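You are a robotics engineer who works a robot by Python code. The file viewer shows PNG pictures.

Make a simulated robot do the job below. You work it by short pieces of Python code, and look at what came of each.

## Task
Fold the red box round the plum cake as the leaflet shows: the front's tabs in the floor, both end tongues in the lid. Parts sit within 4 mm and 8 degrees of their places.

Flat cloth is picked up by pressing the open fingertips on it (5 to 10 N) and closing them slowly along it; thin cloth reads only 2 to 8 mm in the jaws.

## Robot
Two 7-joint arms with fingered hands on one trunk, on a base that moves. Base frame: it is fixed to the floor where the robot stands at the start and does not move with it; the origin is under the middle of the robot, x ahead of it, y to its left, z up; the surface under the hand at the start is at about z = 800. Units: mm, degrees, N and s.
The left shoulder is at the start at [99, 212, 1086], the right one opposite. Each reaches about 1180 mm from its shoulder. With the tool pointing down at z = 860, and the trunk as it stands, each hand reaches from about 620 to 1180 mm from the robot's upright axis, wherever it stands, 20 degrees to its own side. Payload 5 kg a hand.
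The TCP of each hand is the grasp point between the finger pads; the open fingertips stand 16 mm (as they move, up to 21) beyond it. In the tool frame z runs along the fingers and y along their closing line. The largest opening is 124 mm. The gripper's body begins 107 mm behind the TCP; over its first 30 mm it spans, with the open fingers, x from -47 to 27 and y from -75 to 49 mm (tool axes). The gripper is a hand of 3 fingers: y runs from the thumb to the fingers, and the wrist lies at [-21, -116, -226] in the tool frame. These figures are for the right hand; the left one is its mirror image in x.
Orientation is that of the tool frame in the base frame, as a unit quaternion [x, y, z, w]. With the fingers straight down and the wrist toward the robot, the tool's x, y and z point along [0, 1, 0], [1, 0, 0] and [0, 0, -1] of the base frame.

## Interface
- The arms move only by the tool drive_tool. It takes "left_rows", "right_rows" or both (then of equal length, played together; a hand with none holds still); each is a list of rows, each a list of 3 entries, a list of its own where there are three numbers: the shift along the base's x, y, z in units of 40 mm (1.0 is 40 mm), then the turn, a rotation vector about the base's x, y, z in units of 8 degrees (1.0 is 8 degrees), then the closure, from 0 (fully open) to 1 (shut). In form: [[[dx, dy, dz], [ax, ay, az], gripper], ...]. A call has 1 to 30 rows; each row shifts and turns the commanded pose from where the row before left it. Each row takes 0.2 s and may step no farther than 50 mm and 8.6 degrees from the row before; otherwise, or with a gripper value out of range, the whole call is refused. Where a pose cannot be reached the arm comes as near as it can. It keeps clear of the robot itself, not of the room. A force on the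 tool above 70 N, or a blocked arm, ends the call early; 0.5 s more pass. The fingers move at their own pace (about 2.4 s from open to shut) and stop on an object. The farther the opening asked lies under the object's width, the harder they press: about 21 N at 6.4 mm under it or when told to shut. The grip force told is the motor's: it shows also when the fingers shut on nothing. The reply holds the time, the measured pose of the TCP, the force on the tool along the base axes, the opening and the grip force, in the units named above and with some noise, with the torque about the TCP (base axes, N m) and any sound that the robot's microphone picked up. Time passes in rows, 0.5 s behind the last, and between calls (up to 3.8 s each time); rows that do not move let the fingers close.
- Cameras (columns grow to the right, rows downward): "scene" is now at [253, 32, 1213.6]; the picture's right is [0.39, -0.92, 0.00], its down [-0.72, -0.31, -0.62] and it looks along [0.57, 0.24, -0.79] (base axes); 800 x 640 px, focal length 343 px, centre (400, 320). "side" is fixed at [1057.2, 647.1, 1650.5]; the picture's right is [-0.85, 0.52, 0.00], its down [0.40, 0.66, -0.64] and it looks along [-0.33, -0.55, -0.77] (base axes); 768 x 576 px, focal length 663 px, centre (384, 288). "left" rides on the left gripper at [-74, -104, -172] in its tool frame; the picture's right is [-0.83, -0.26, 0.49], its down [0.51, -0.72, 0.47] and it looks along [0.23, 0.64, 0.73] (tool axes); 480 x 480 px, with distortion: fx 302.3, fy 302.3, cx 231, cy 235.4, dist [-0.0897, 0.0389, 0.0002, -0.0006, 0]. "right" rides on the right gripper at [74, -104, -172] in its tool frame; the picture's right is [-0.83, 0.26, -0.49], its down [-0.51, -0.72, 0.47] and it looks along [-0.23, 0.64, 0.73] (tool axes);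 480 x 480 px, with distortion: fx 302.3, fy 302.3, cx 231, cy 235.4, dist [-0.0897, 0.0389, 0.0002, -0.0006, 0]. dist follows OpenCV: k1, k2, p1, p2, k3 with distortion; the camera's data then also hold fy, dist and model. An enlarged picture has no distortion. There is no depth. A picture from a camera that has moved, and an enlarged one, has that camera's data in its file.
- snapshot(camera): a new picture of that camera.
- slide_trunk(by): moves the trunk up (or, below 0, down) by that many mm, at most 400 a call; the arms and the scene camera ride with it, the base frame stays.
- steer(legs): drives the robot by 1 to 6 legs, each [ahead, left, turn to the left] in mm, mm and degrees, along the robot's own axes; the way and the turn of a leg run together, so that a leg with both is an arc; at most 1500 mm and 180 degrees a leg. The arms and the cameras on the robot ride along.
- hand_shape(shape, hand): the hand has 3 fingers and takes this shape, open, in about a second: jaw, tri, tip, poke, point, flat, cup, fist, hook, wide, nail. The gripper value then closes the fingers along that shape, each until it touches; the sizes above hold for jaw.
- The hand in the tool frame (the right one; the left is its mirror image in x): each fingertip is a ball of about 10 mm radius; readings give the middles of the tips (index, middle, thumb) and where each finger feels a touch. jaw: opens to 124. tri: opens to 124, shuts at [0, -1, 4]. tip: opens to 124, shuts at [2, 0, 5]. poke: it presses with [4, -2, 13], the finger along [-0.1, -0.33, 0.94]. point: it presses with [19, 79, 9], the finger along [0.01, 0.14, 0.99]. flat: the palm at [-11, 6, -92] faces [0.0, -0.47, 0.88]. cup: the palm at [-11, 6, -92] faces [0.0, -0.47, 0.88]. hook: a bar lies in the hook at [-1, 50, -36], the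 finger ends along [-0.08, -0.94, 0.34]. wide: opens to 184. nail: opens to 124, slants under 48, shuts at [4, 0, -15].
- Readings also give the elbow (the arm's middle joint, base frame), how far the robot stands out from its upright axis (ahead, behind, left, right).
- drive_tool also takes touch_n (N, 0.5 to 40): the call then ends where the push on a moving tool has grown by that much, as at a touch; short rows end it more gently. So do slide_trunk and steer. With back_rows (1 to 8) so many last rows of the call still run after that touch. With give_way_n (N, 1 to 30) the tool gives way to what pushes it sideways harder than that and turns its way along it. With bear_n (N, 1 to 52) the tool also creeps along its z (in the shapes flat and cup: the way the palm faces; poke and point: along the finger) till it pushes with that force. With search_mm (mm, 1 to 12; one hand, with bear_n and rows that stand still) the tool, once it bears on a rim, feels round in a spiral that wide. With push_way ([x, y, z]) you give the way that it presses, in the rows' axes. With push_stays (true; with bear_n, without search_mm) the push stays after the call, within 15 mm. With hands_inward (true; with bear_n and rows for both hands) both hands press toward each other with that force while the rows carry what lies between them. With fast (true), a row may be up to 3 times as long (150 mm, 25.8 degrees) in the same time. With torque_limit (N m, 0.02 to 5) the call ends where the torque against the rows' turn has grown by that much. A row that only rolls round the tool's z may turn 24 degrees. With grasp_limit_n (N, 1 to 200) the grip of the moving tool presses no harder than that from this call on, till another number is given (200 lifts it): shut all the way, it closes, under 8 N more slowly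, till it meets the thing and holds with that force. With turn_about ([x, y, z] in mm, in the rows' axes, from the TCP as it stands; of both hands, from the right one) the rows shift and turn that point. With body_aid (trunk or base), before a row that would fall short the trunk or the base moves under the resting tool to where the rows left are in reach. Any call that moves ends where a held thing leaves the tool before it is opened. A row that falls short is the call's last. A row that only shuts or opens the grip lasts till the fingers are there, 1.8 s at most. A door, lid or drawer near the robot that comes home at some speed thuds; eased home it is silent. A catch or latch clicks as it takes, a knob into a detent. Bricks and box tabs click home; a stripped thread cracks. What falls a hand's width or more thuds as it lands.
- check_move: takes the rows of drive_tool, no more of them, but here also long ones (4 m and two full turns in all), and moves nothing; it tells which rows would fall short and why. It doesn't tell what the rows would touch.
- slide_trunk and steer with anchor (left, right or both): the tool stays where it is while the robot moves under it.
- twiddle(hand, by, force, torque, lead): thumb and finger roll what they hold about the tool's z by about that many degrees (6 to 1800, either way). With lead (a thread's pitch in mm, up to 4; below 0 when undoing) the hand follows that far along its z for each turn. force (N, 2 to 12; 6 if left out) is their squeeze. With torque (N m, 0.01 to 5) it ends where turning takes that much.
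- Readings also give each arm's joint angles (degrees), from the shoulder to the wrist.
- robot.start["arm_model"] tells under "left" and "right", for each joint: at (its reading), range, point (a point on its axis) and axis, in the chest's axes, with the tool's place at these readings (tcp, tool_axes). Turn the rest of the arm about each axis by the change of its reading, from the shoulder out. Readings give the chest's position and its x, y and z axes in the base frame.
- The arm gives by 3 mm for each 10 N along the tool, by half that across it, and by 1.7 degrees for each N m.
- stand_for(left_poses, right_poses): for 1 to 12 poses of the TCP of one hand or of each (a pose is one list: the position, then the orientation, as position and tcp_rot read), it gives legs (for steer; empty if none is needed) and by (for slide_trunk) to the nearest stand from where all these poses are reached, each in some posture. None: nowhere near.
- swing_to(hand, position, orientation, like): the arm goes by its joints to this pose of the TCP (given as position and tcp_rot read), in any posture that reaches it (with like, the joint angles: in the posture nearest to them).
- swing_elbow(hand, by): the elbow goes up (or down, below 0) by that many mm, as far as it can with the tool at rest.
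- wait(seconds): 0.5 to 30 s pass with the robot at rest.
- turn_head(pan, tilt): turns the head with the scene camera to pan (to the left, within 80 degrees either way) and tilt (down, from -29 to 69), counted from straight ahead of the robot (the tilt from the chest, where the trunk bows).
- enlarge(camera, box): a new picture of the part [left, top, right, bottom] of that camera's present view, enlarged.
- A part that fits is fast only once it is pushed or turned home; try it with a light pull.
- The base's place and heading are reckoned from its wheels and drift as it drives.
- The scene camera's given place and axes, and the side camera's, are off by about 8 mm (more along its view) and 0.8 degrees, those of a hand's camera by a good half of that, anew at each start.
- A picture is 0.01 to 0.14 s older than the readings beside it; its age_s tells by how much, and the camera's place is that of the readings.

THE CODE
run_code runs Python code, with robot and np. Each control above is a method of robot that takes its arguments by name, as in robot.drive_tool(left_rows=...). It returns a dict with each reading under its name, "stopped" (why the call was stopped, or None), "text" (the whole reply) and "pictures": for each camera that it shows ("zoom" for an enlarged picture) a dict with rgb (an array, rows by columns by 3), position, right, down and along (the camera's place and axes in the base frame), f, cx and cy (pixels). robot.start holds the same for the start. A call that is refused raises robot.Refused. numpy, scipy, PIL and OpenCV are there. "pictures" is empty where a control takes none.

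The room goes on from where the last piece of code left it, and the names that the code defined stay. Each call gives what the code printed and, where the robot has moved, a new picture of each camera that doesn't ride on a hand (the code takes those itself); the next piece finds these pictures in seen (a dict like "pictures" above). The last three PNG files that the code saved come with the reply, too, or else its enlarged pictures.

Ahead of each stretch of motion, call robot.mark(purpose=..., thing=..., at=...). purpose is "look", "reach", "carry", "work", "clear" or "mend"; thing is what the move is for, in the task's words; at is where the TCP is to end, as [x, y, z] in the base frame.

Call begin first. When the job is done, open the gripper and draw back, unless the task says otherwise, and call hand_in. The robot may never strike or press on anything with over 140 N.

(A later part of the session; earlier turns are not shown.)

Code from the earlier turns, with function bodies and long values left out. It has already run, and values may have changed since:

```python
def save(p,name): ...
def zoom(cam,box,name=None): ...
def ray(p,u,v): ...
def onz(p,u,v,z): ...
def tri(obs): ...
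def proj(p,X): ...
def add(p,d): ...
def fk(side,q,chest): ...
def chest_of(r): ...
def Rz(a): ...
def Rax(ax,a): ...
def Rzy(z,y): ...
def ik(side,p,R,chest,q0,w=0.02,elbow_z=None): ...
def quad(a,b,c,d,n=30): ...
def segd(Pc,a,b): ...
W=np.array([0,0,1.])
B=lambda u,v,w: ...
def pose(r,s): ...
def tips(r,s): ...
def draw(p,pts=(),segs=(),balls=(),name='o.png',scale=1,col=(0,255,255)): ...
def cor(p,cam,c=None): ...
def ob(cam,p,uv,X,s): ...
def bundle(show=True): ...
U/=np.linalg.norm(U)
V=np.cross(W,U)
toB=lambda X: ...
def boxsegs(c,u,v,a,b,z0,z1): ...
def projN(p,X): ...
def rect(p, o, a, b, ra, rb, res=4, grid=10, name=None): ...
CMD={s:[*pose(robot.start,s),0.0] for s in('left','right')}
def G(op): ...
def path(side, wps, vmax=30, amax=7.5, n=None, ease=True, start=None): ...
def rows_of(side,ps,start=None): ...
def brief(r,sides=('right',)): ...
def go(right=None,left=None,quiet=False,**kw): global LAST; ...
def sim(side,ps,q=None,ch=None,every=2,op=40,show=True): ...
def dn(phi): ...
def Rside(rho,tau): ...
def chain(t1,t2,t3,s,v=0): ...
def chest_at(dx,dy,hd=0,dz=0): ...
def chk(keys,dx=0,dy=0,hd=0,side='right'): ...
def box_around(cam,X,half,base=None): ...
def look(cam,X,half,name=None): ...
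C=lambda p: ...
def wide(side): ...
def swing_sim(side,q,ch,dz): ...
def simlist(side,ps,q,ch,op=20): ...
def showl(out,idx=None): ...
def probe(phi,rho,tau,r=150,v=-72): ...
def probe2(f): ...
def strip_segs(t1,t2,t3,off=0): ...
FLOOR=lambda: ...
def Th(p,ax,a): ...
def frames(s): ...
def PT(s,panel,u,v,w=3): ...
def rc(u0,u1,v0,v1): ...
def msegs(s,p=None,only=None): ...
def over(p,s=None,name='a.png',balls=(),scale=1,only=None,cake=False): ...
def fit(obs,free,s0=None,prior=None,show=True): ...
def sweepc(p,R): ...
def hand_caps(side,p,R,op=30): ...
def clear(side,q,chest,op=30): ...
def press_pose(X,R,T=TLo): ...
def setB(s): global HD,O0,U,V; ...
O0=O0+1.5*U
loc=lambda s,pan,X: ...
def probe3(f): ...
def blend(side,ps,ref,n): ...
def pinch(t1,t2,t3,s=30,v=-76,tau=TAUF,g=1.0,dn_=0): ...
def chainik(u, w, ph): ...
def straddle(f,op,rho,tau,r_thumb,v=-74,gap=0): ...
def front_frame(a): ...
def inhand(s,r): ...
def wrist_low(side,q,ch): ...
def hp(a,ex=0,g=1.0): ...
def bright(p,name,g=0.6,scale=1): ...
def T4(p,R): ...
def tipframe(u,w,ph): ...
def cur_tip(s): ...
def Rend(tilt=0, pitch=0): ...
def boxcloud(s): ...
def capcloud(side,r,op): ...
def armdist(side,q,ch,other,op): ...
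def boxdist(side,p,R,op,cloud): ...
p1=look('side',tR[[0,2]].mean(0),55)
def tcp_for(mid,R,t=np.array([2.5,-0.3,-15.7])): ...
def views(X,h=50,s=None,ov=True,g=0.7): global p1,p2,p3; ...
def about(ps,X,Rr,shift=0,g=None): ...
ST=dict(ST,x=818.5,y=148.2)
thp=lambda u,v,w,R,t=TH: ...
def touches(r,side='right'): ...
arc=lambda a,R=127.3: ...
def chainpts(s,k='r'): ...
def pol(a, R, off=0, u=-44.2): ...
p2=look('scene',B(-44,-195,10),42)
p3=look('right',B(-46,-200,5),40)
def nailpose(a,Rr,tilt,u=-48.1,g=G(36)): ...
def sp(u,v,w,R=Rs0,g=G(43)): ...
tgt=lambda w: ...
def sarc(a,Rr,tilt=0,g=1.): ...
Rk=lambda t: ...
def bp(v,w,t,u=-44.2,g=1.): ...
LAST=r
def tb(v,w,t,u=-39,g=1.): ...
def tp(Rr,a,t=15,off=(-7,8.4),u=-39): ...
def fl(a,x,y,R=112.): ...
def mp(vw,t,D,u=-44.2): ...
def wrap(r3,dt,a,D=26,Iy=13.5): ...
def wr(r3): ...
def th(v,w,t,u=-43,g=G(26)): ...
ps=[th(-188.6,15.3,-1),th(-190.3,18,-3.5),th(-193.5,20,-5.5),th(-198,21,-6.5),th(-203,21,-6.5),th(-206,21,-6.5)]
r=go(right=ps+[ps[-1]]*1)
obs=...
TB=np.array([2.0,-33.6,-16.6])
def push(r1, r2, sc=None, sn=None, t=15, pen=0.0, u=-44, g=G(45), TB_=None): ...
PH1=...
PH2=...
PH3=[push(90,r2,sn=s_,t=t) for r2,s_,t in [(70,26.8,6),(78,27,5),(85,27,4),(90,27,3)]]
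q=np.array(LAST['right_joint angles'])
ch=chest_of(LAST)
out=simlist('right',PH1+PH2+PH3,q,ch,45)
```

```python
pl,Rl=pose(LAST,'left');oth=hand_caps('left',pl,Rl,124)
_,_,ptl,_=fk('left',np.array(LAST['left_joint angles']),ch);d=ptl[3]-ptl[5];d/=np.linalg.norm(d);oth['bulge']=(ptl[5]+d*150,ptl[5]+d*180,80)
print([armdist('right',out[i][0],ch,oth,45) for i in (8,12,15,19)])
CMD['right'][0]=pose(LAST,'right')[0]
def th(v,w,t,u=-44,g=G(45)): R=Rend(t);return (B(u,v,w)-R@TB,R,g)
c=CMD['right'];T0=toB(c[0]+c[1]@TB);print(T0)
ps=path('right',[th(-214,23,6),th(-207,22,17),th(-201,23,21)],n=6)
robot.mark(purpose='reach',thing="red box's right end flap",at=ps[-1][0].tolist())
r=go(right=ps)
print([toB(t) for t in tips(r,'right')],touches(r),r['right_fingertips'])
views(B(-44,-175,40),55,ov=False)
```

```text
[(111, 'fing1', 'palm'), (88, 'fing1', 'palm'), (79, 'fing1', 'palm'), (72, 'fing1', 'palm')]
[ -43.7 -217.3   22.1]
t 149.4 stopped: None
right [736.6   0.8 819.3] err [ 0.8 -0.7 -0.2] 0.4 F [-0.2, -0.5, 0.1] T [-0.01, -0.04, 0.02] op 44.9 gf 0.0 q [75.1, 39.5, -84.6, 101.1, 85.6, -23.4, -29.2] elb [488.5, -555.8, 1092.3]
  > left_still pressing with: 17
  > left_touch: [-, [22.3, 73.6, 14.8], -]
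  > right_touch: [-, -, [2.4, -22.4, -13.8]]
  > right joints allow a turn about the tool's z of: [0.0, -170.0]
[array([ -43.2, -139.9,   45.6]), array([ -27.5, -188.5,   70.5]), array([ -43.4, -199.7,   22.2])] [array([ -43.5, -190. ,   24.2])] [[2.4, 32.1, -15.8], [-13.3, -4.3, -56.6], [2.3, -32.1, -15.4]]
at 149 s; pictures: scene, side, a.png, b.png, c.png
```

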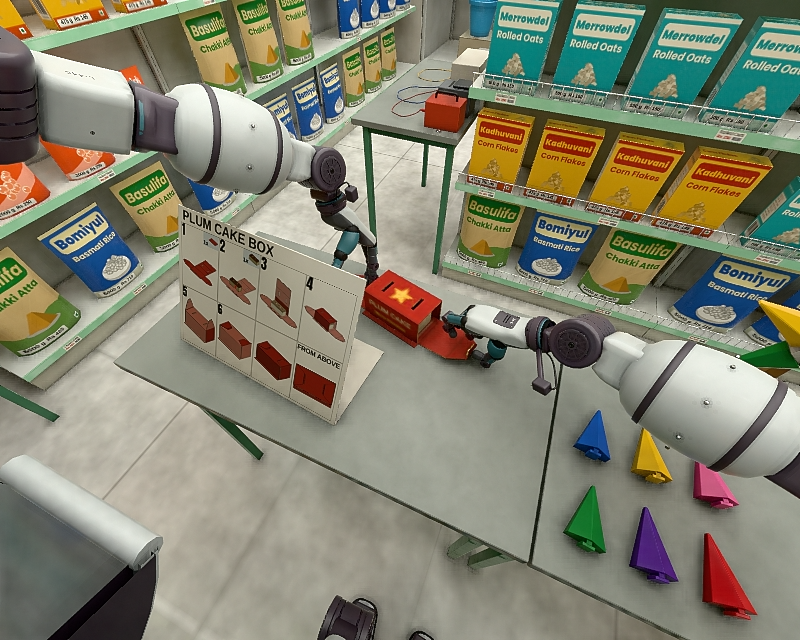

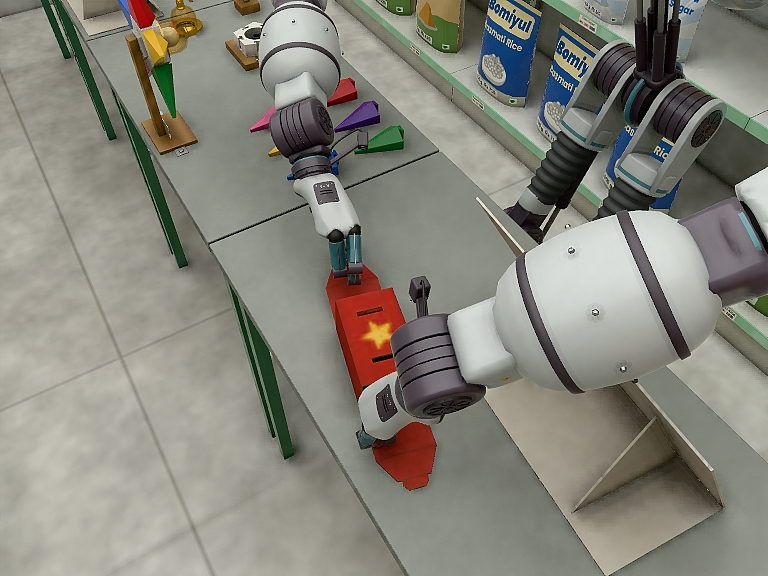

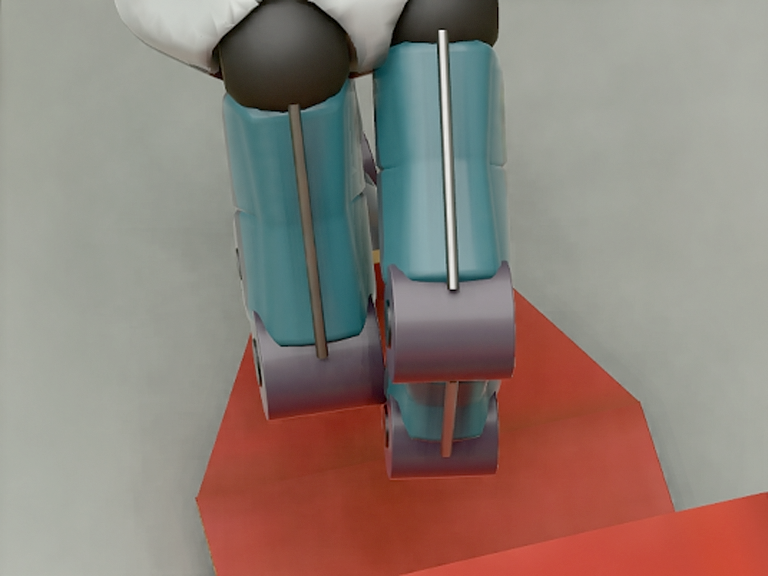

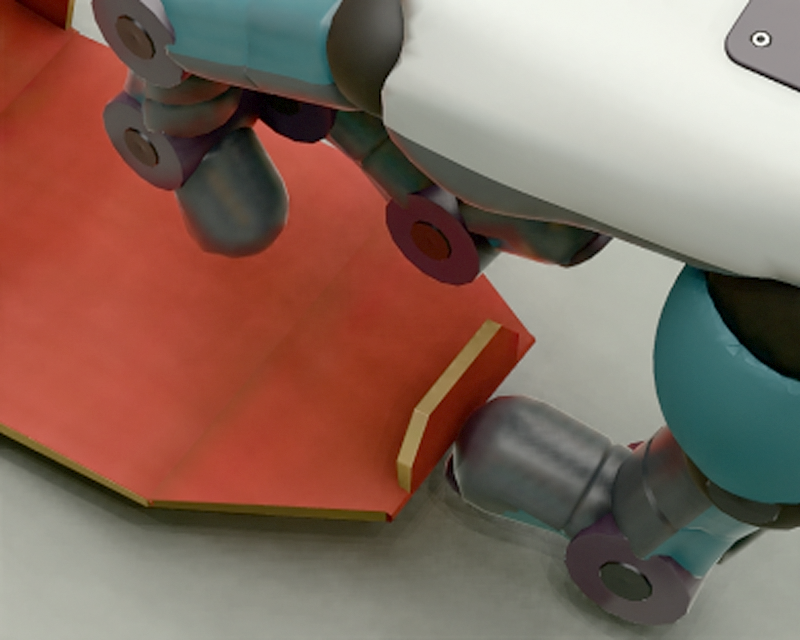

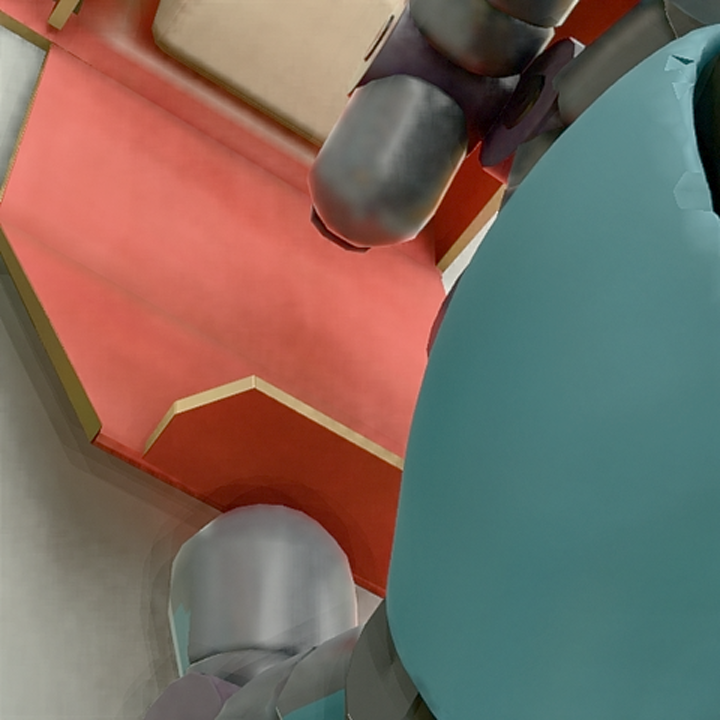

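```python
CMD['right'][0]=CMD['right'][0]+np.array([0.6,-0.5,-0.2])
TB=np.array([2.3,-32.3,-15.8])
def corner(a,t,pre,u=-44):
    de=np.radians(min(90,20+(a-11.5)-(21-t)));rho=10.3+1.4*(np.degrees(de)-20)/70;ar=np.radians(a)
    d=np.array([-np.cos(ar),np.sin(ar)]);n=np.array([-np.sin(ar),-np.cos(ar)])
    c=np.array([-80,1.4])+(112-pre+rho*np.cos(de))*d+rho*np.sin(de)*n
    return th(c[0],c[1],t,u)
PH1=[corner(a,t,pre) for a,t,pre in [(12,21,1.6),(14,21,2.6),(18,21,2.8),(24,21,2.8),(32,21,2.8),(41,20.5,2.8),(50,20,2.6),(59,19,2.4),(68,18,2.2),(76,17,2),(83,16,1.8),(88,15.5,1.5)]]
PH2=[push(90,r2,sn=s_,t=t) for r2,s_,t in [(6,28.7,15),(14,28.2,14),(23,27.7,13),(33,27.2,11.5),(43,27,10),(51,27,8.5),(57,27,7.5),(60,27,7)]]
for p,R,g in PH1+PH2: print(toB(p+R@TB).round(1),end=' ')
robot.mark(purpose='work',thing="red box's right end and flap",at=PH2[-1][0].tolist())
r=go(right=PH1+PH2+[PH2[-1]]*2)
print([toB(t) for t in tips(r,'right')],touches(r),r['right_fingertips'])
F=np.array(r['right_mean force']);print('F box',F@U,F@V,F@W)
views(B(-44,-55,82),45,ov=False)
```

```text
[ -44.  -198.2   22.8] [ -44.  -196.4   26.3] [ -44.  -194.2   33.6] [ -44.  -190.2   44.3] [ -44.  -183.2   57.7] [ -44.  -173.2   71.5] [ -44.  -161.3   83.8] [ -44.  -147.6   94.1] [ -44.  -132.4  102.1] [ -44.  -118.1  107.2] [ -44.  -105.   110.1] [-44.  -95.5 111.4] [-44.  -88.2 113.4] [-44.  -84.2 112.6] [-44.  -80.  111.1] [-44.  -75.7 108.8] [-44.  -71.7 106.2] [-44.  -68.7 103.8] [-44.  -66.8 101.7] [-44.  -65.9 100.7] t 154.2 stopped: None
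right [771.6 128.  892.2] err [ 0.8 -0.6  3.3] 0.6 F [-0.3, -2.6, 2.6] T [-0.08, 0.01, 0.04] op 43.9 gf 0.1 q [87.3, 21.7, -86.1, 94.1, 70.7, -42.7, -2.9] elb [590.2, -423.3, 1136.1]
  > left_mean force: [0.15, 3.08, 16.65]
  > left_still pressing with: 17
  > left_touch: [-, [22.0, 75.4, 16.1], -]
  > right_mean force: [-0.25, -2.48, 2.29]
  > right_touch: [-, -, [-2.0, -24.7, -4.5]]
  > right joints allow a turn about the tool's z of: [170.0, -160.0]
[array([-42.9,  -2.4, 111.9]), array([-27.6, -43.8, 147.8]), array([-44.4, -66.4, 104.4])] [array([-39. , -57.3,  93.5])] [[2.4, 32.1, -15.8], [-13.3, -4.3, -56.6], [3.3, -32.4, -16.4]]
F box 0.4111205808985742 -2.45843036670995 2.29
at 154 s; pictures: scene, side, a.png, b.png, c.png
```

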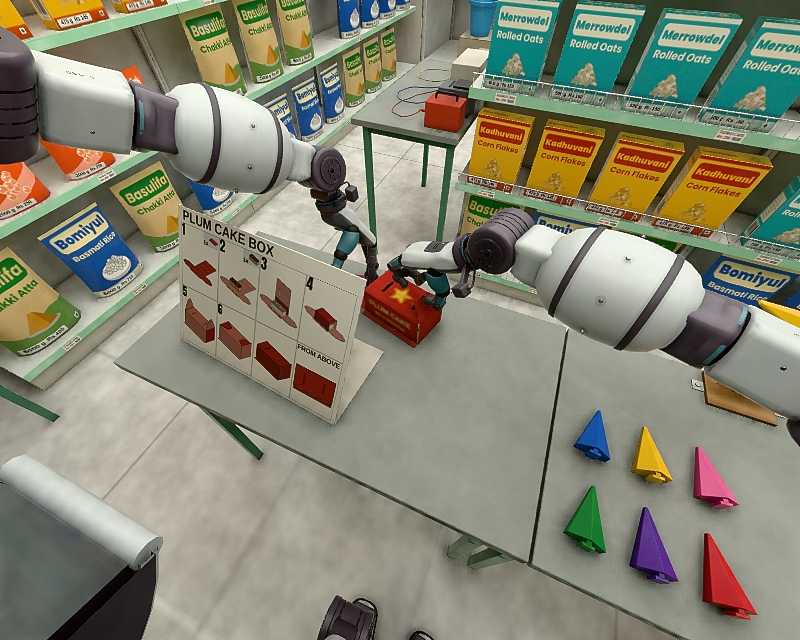

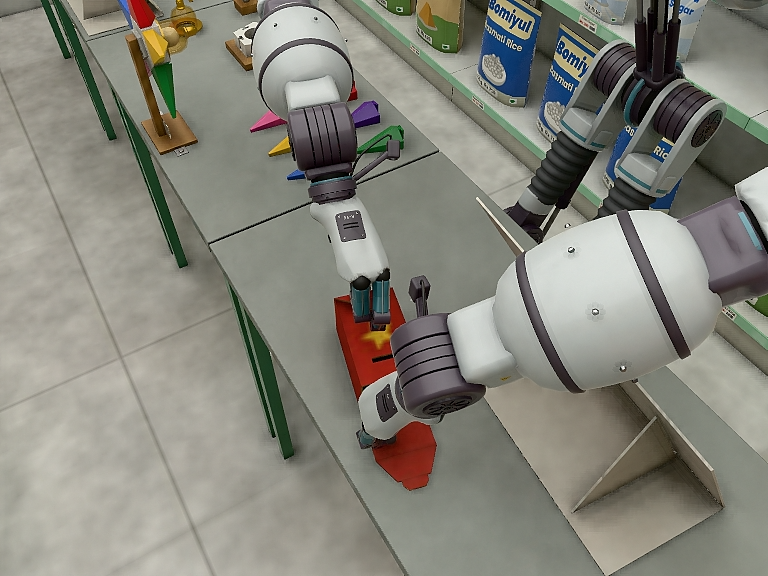

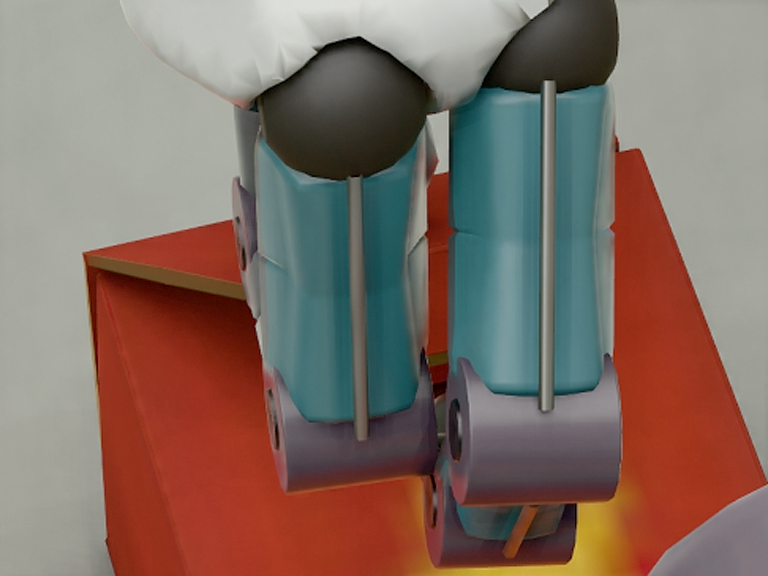

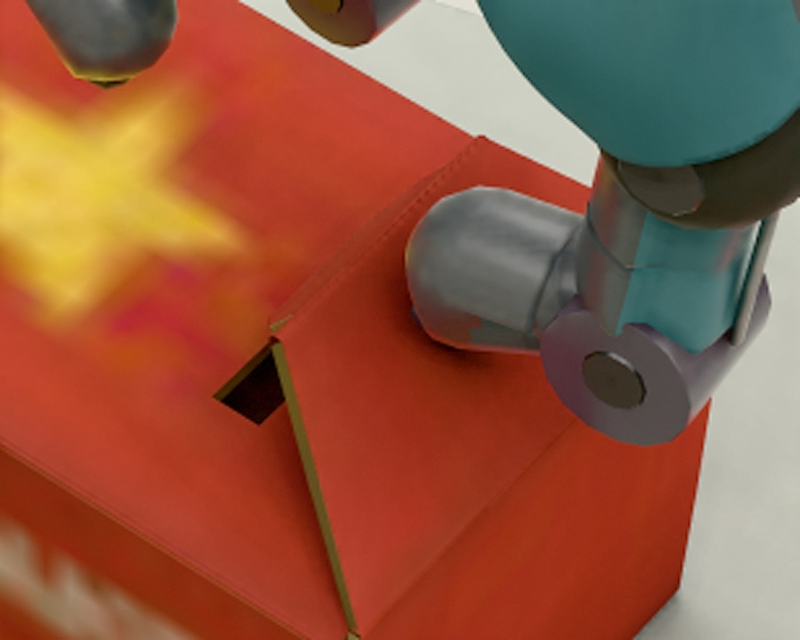

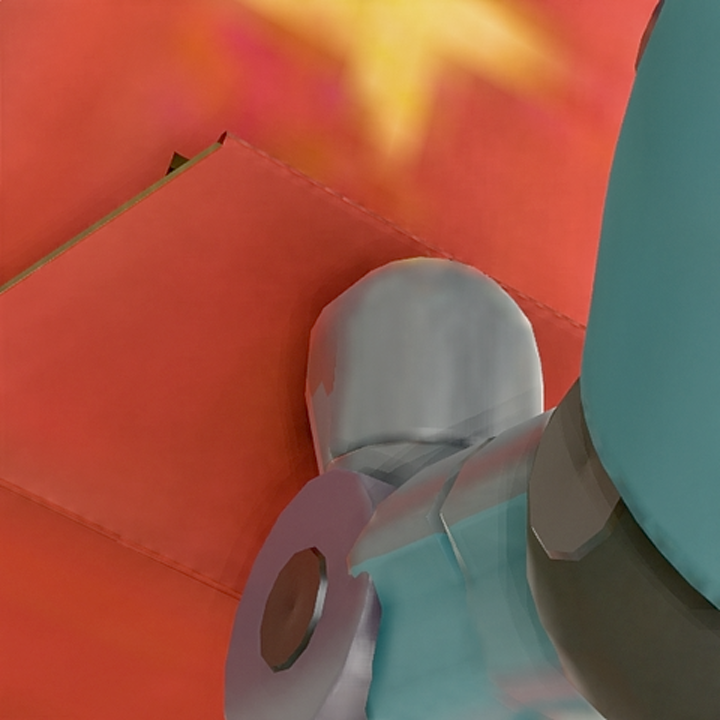

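```python
p4=look('scene',B(-55,-55,60),65)
obs=[(p1,(84,253),'endr',(0,-155,0)),(p1,(639,150),'endr',(-88.2,-155,0)),
(p2,(283,340),'flapr',(-68,-192,0)),(p2,(272,345),'flapr',(-68,-192,3)),(p2,(482,136),'flapr',(-20.5,-192,0)),(p2,(214,398),'lid',(135.8,-38,0)),(p2,(260,424),'lid',(135.8,-46.3,0)),(p2,(681,588),'endr',(0,-80,0)),
(p3,(224/1.5,145/1.5),'flapr',(-68,-192,0)),(p3,(175/1.5,152/1.5),'lid',(135.8,-38,0))]
s=fit(obs,'r1 r2 x y',dict(ST,r1=90,r2=55),prior={'x':(819.4,2),'y':(148.4,2)})
for r2 in (s['r2'],66,70,75,80,85,90):
    s_=dict(s,r2=r2);print(round(r2),[loc(s_,'lid',PT(s_,'tonguer',u,-207.3,w)).round(1) for u,w in((-32.2,0),(-56.2,3))])
over(p4,s,'a.png');bright(p4,'b.png',0.7,1)
```

```text
{'r1': 90.4, 'r2': 53.5, 'x': 819.1, 'y': 148.5} res [-2, -2, -24, -18, -2, -2, -2, -1, 4, 1, -8, 9, -7, 12, 1, 2, 18, -2, 6, 1, 0, 0]
54 [array([100.9, -40.1, -11.3]), array([124.9, -42.6,  -9.7])]
66 [array([100.9, -38.9,  -2.6]), array([124.9, -41.8,  -1.6])]
70 [array([100.9, -39. ,   0.2]), array([124.9, -41.9,   1.1])]
75 [array([100.9, -39.3,   3.8]), array([124.9, -42.2,   4.3])]
80 [array([100.9, -39.9,   7.3]), array([124.9, -42.9,   7.6])]
85 [array([100.9, -40.8,  10.7]), array([124.9, -43.8,  10.7])]
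90 [array([100.9, -42.1,  14. ]), array([124.9, -45. ,  13.8])]
at 154 s; pictures: a.png, b.png
```

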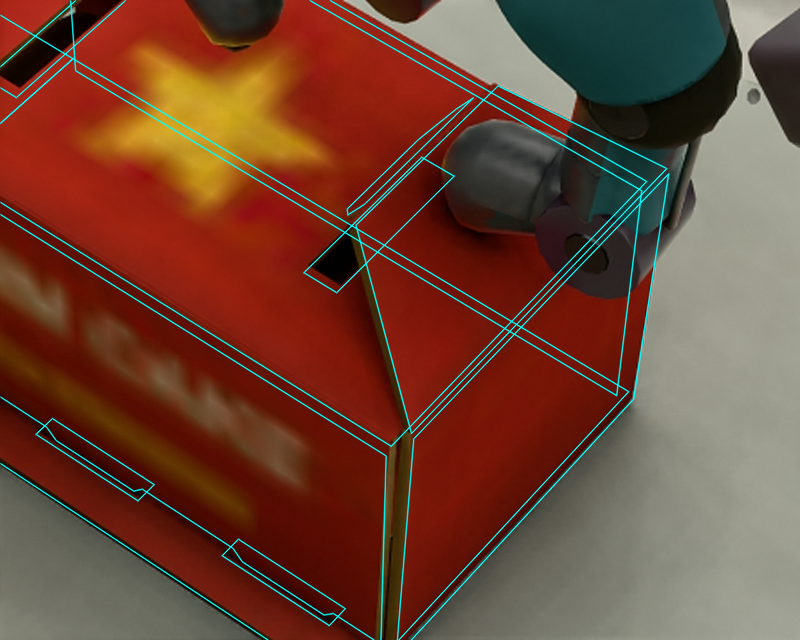

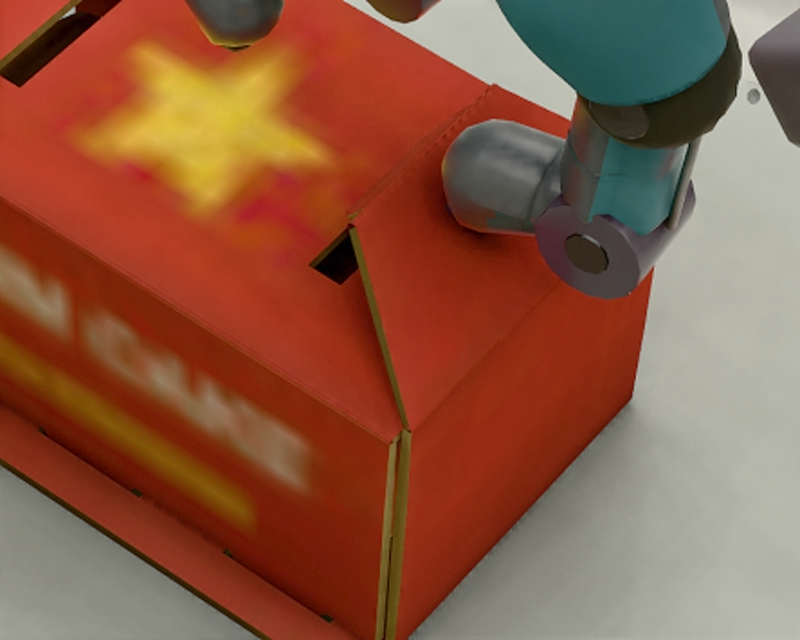

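```python
OFF=0.5*V-3.5*W
def push2(r2,sn,t,dz=0): p=push(90.4,r2,sn=sn,t=t);return (p[0]+OFF+dz*W,p[1],p[2])
print(toB(push2(53.5,28.5,7)[0]-CMD['right'][0]+O0))
ps=[push2(r2,sn,t) for r2,sn,t in [(58,28.3,6.7),(63,28,6.4),(68,27.7,6),(73,27.6,5.7),(78,27.7,5.4),(83,27.9,5.2),(87,28,5),(89.6,28,5)]]
robot.mark(purpose='work',thing="red box's right end tongue into the lid",at=ps[-1][0].tolist())
r=go(right=ps+[ps[-1]]*2,touch_n=5)
print([toB(t) for t in tips(r,'right')],touches(r),r['right_fingertips'])
F=np.array(r.get('right_mean force',r['right_contact_force']));print('F box',F@U,F@V,F@W)
views(B(-44,-55,78),45,ov=False)
```

```text
[-0.   0.5 -0.3]
t 156.2 stopped: stopped in row 7 (right hand): the force on the tool changed by as much as was asked; the commanded pose now lies on the row's line, as far along as the tool got
right [772.5 134.7 881.5] err [0.1 0.1 9.8] 0.6 F [1.0, -1.3, 3.2] T [-0.04, 0.0, 0.04] op 44.7 gf 0.0 q [87.3, 20.2, -86.6, 92.3, 71.1, -44.0, -3.4] elb [593.2, -411.9, 1133.7]
  > left_still pressing with: 17
  > left_touch: [-, [21.5, 74.6, 15.1], -]
  > right_touch: [-, -, [-2.3, -25.3, -5.6]]
  > right joints allow a turn about the tool's z of: [170.0, -160.0]
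  > stopped in row 7 (right hand): the force on the tool changed by as much as was asked; the commanded pose now lies on the row's line, as far along as the tool got
[array([-43.8,   4.9, 100.3]), array([-28.2, -35.3, 137.4]), array([-45.1, -59.4,  94.7])] [array([-39.5, -51.3,  84.6])] [[2.4, 32.1, -15.8], [-13.3, -4.3, -56.6], [3.3, -32.4, -16.4]]
F box 1.3067279026241803 -0.9911923065194822 3.2
at 156 s; pictures: scene, side, a.png, b.png, c.png
```

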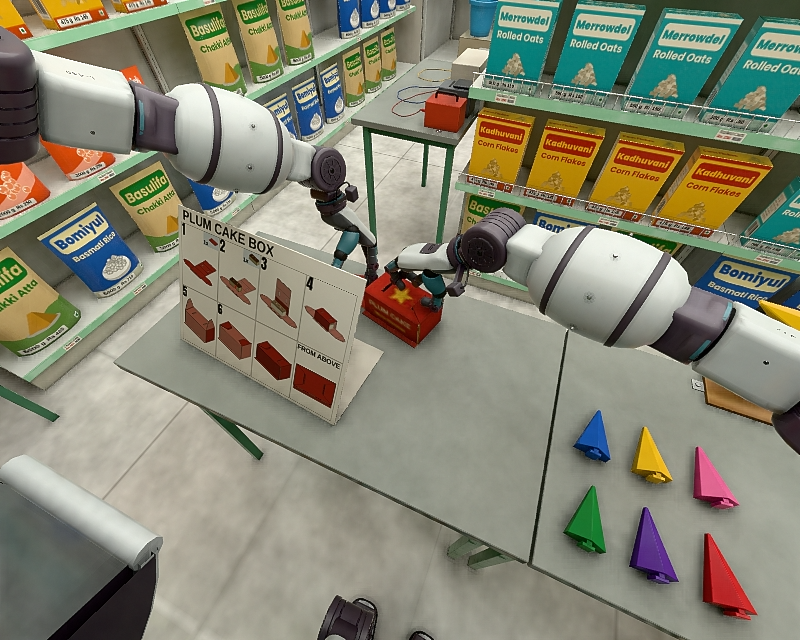

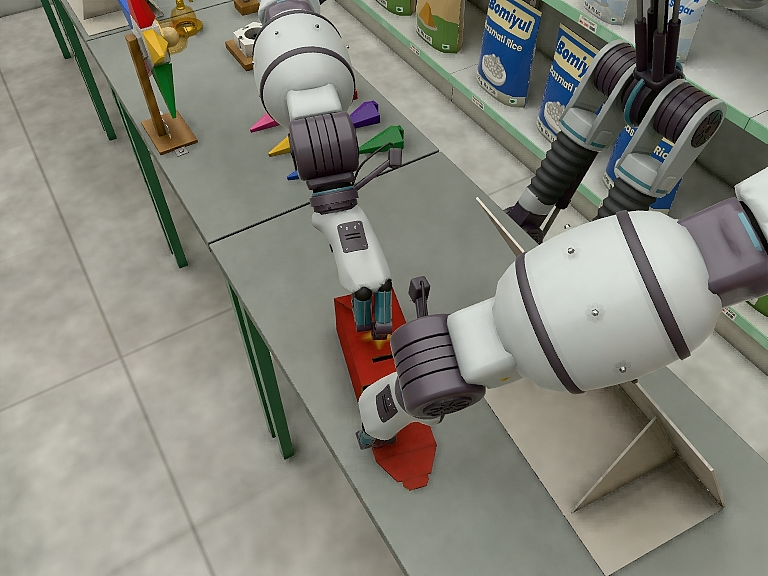

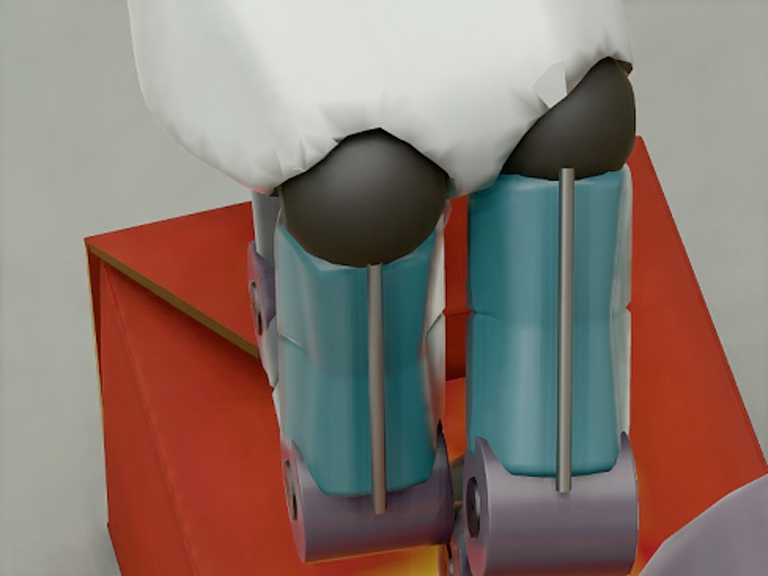

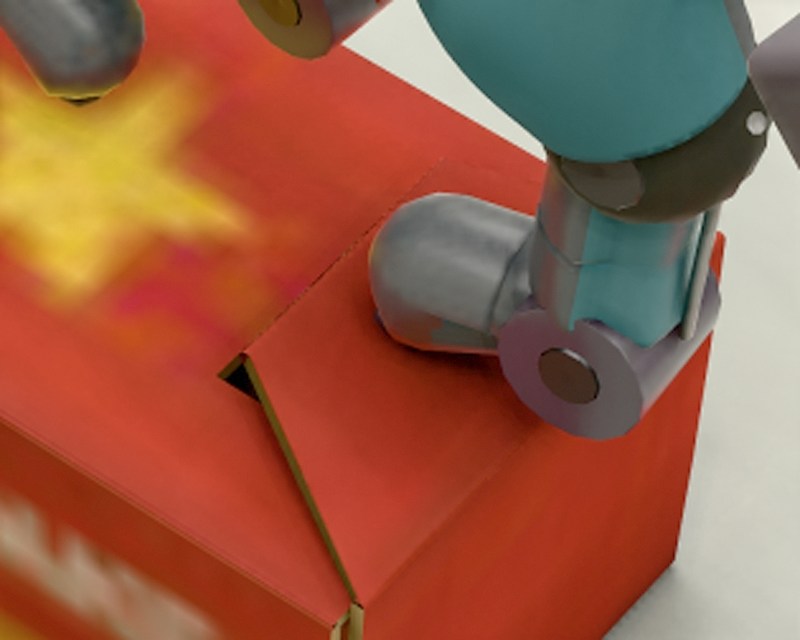

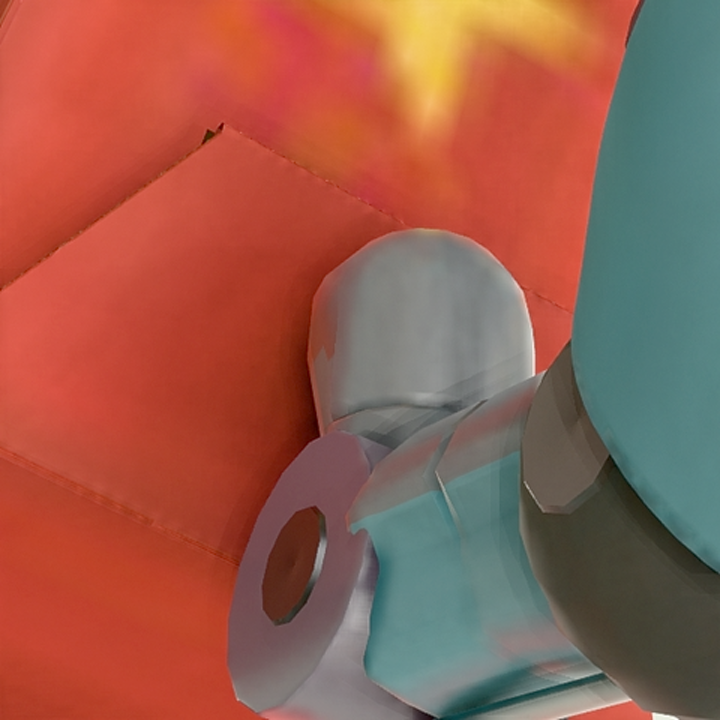

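```python
obs=[(p1,(85,239),'endr',(0,-155,0)),
(p2,(253,355),'flapr',(-68,-192,0)),(p2,(243,358),'flapr',(-68,-192,3)),(p2,(443,157),'flapr',(-20.5,-192,0)),(p2,(218,377),'lid',(135.8,-38,0)),(p2,(675,560),'endr',(0,-80,0)),(p2,(360,600),'endr',(-88.2,-155,0)),(p2,(722,233),'endr',(0,-155,0)),
(p3,(222/1.5,130/1.5),'flapr',(-68,-192,0)),(p3,(208/1.5,129/1.5),'lid',(135.8,-38,0))]
s=fit(obs,'r1 r2 x y t1',dict(ST,r1=90,r2=75),prior={'x':(819.4,2),'y':(148.4,2)})
s['t2']=180-s['t1'];s['t3']=s['t1']+0.4
p4=look('side',B(-44,-42,80),18);over(p4,s,'a.png',only=['lid','tonguer','flapr']);bright(p4,'b.png',0.6,1)
pl=robot.snapshot(camera='left')['pictures']['left'];bright(pl,'c.png',0.7,1.5)
```

```text
{'r1': 90.4, 'r2': 75.3, 'x': 819.2, 'y': 148.5, 't1': 92.3} res [-2, -1, -10, -5, -5, 3, -1, -1, -5, 1, 1, 0, 5, 16, 3, 9, 8, -2, 3, 3, 0, 0]
at 156 s; pictures: a.png, b.png, c.png
```

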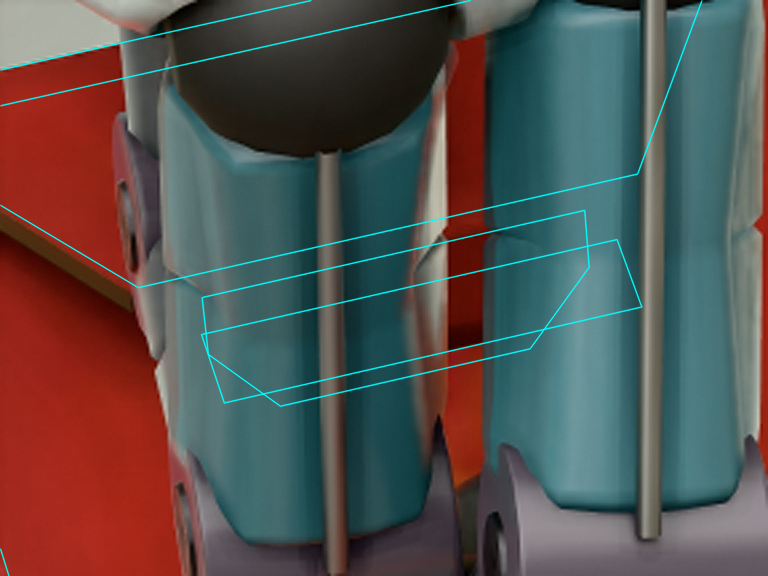

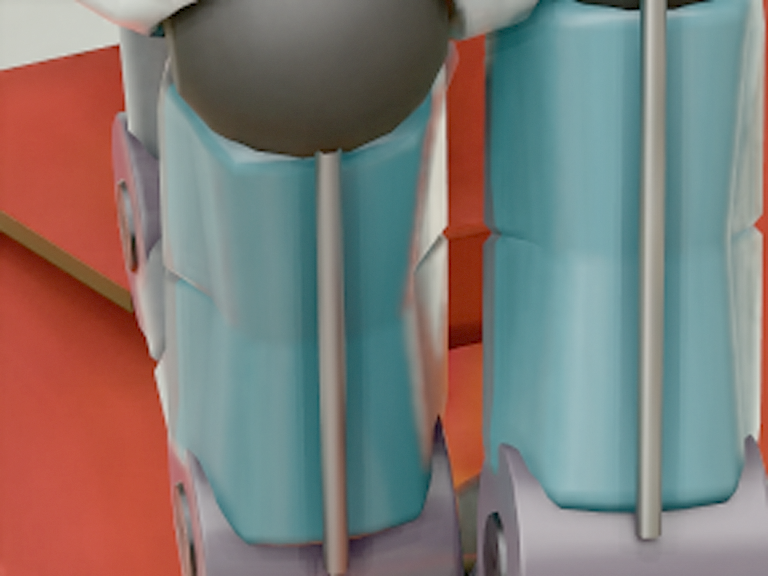

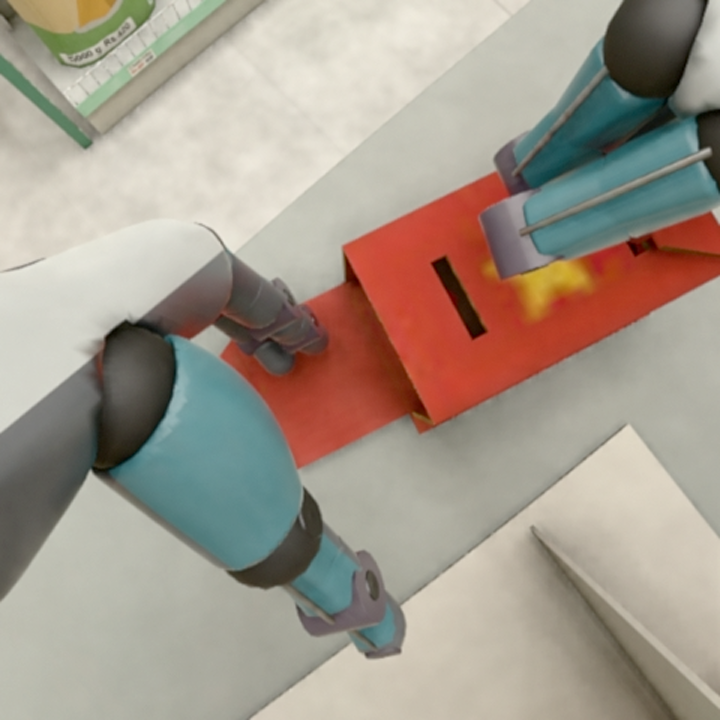

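```python
p5=zoom('left',[400,135,460,195]);bright(p5,'a.png',0.6,1.5)
```

```text
at 156 s; pictures: a.png
```

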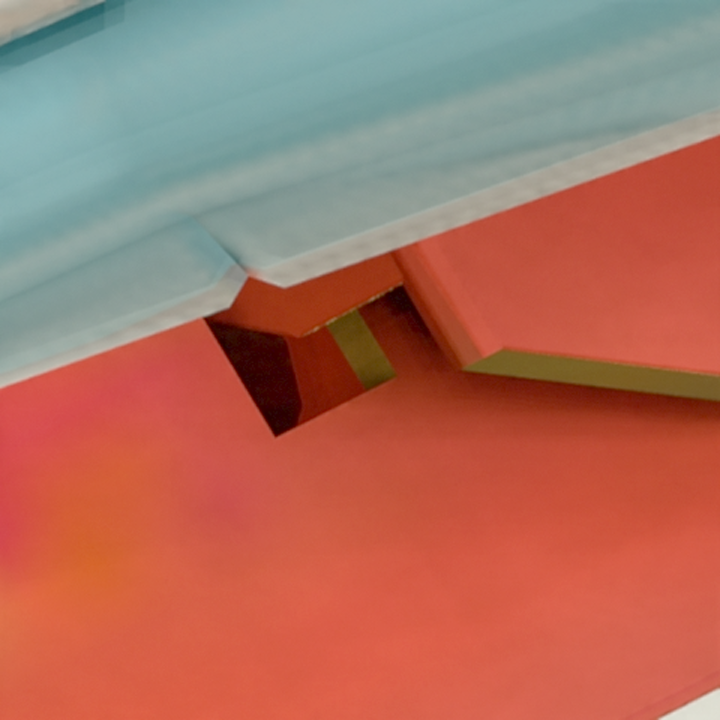

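```python
c=tuple(CMD['right'])
ps=[(c[0]-d*W+min(d,7)*0.1*V,c[1],c[2]) for d in (2,4,6,8,9.5,11,12)]
robot.mark(purpose='work',thing="red box's right end tongue into the lid",at=(c[0]-7*W).tolist())
r=go(right=ps+[ps[-1]]*2,touch_n=15)
print([toB(t) for t in tips(r,'right')],touches(r),r['right_fingertips'])
F=np.array(r.get('right_mean force',r['right_contact_force']));print('F box',F@U,F@V,F@W)
views(B(-44,-55,78),45,ov=False);p5=zoom('left',[400,135,460,195]);bright(p5,'a.png',0.6,1.5)
```

```text
t 157.8 stopped: stopped in row 6 (right hand): the force on the tool changed by as much as was asked; the commanded pose now lies on the row's line, as far along as the tool got
right [772.4 135.  881.2] err [-0.3 -0.4 11.7] 0.5 F [0.1, -2.1, 4.4] T [-0.12, 0.02, -0.04] op 44.4 gf 0.1 q [87.2, 20.0, -86.6, 92.3, 70.3, -44.4, -2.8] elb [593.9, -409.9, 1131.9]
  > left_still pressing with: 17
  > left_touch: [-, [22.4, 74.3, 16.6], -]
  > right_touch: [-, -, [-2.7, -24.9, -5.3]]
  > right joints allow a turn about the tool's z of: [170.0, -160.0]
  > stopped in row 6 (right hand): the force on the tool changed by as much as was asked; the commanded pose now lies on the row's line, as far along as the tool got
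[array([-44.1,   5.3,  99.9]), array([-28.8, -34.8, 137.2]), array([-45.4, -59. ,  94.6])] [array([-39.3, -50.6,  84.2])] [[2.4, 32.1, -15.8], [-13.3, -4.3, -56.6], [3.3, -32.4, -16.4]]
F box 0.6488442827446284 -1.99975025859471 4.4
at 158 s; pictures: scene, side, b.png, c.png, a.png
```

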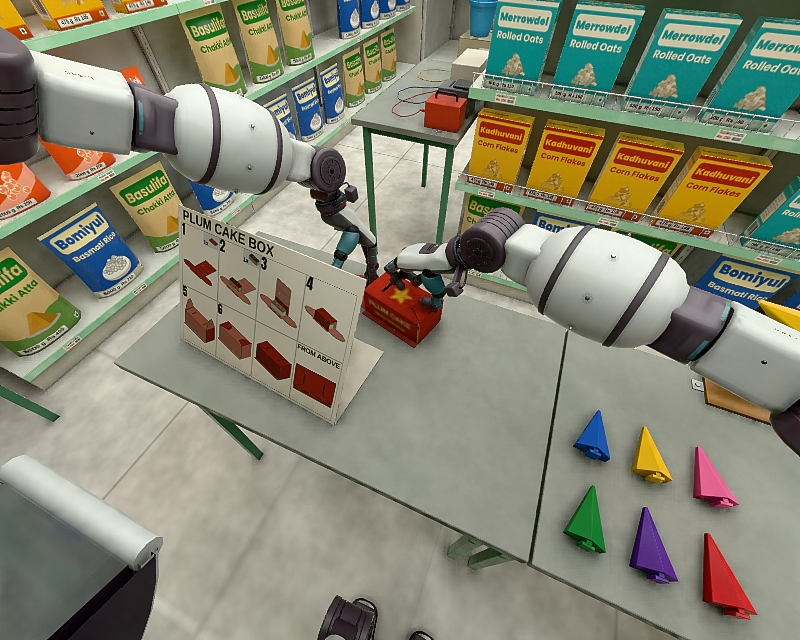

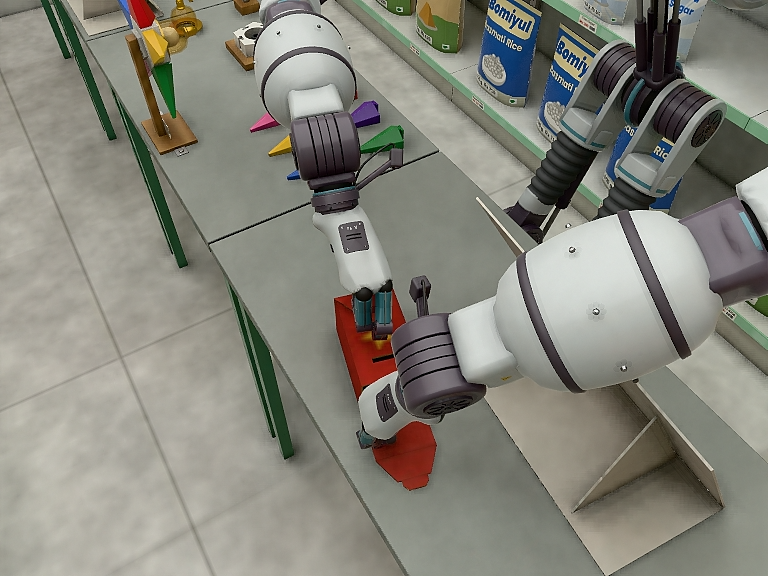

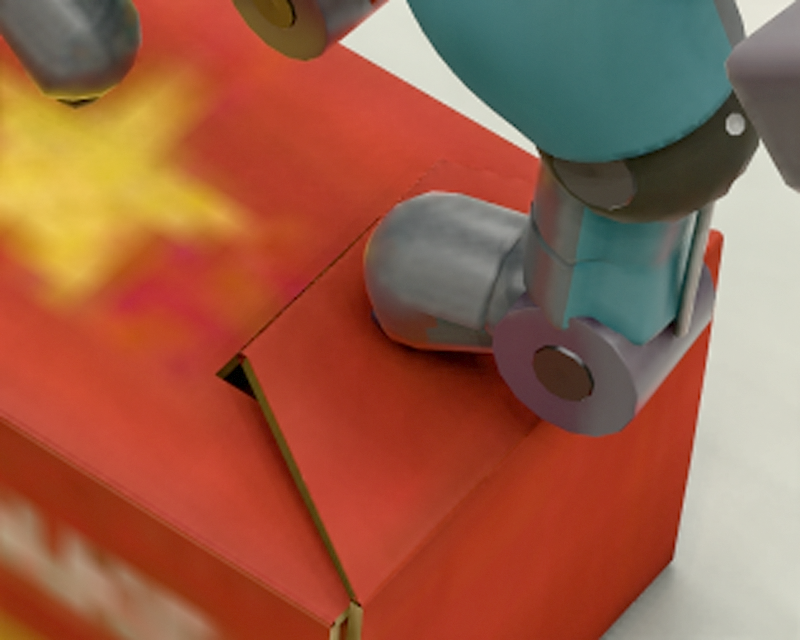

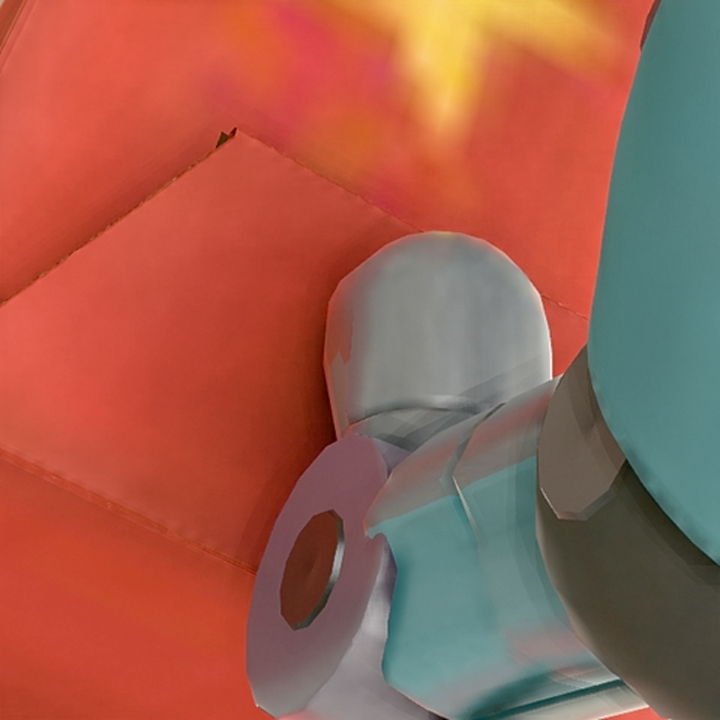

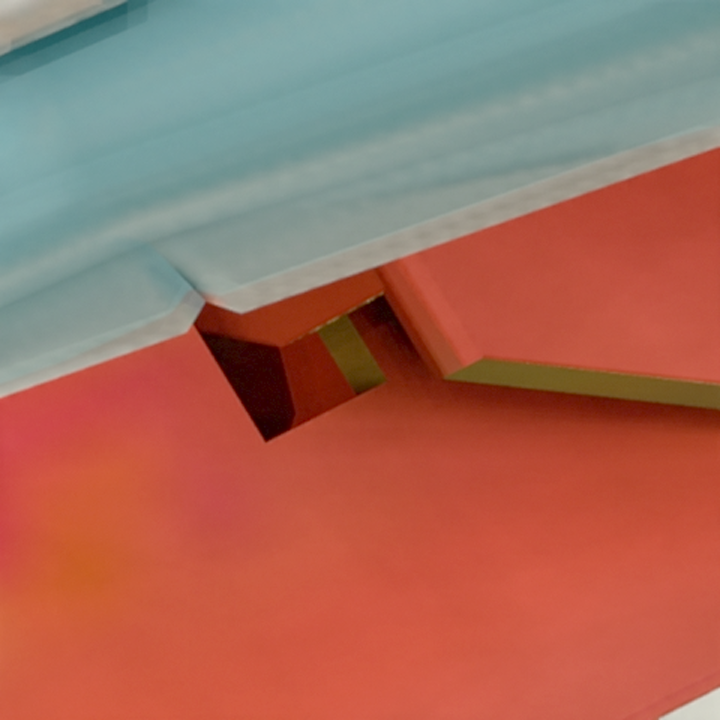

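```python
p5['cam']='left'
k=1.5
obsL=[(p5,(268/k,440/k),'lid',(135.8,-38,0)),(p5,(385/k,382/k),'lid',(135.8,-46.3,0)),(p5,(281/k,346/k),'tonguer',(-62.4,-199,0)),(p5,(487/k,357/k),'flapr',(-68,-192,0)),(p5,(445/k,378/k),'flapr',(-68,-192,3))]
for pr in (1,):
    s=fit(obsL,'x y t1 r2 r3',dict(ST,r1=90.4,r2=75.5,t2=87.4),prior={'r2':(75.5,2),'r3':(93.5,5)})
s_=s
print('tongue edges in lid frame',[loc(s,'lid',PT(s,'tonguer',u,v,w)).round(1) for u,v,w in((-26,-199,0),(-32.2,-207.3,0),(-56.2,-207.3,0),(-62.4,-199,0))])
pa=look('side',B(-20,-60,60),40);pb=look('scene',B(-80,-70,40),50);pc_=look('left',B(-44,60,40),70)
bright(pa,'a.png',0.6,1);bright(pb,'b.png',0.6,1);bright(pc_,'c.png',0.6,1.5)
```

```text
{'x': 820.2, 'y': 147.8, 't1': 92.3, 'r2': 76.2, 'r3': 75.7} res [-1, 1, 1, -1, 3, 4, 0, -2, -2, -1, 0, -4]
tongue edges in lid frame [array([ 95.2, -38.9,  -4.5]), array([101.3, -35. ,   2.9]), array([125.3, -35. ,   3.1]), array([131.6, -38.9,  -4.3])]
at 158 s; pictures: a.png, b.png, c.png
```

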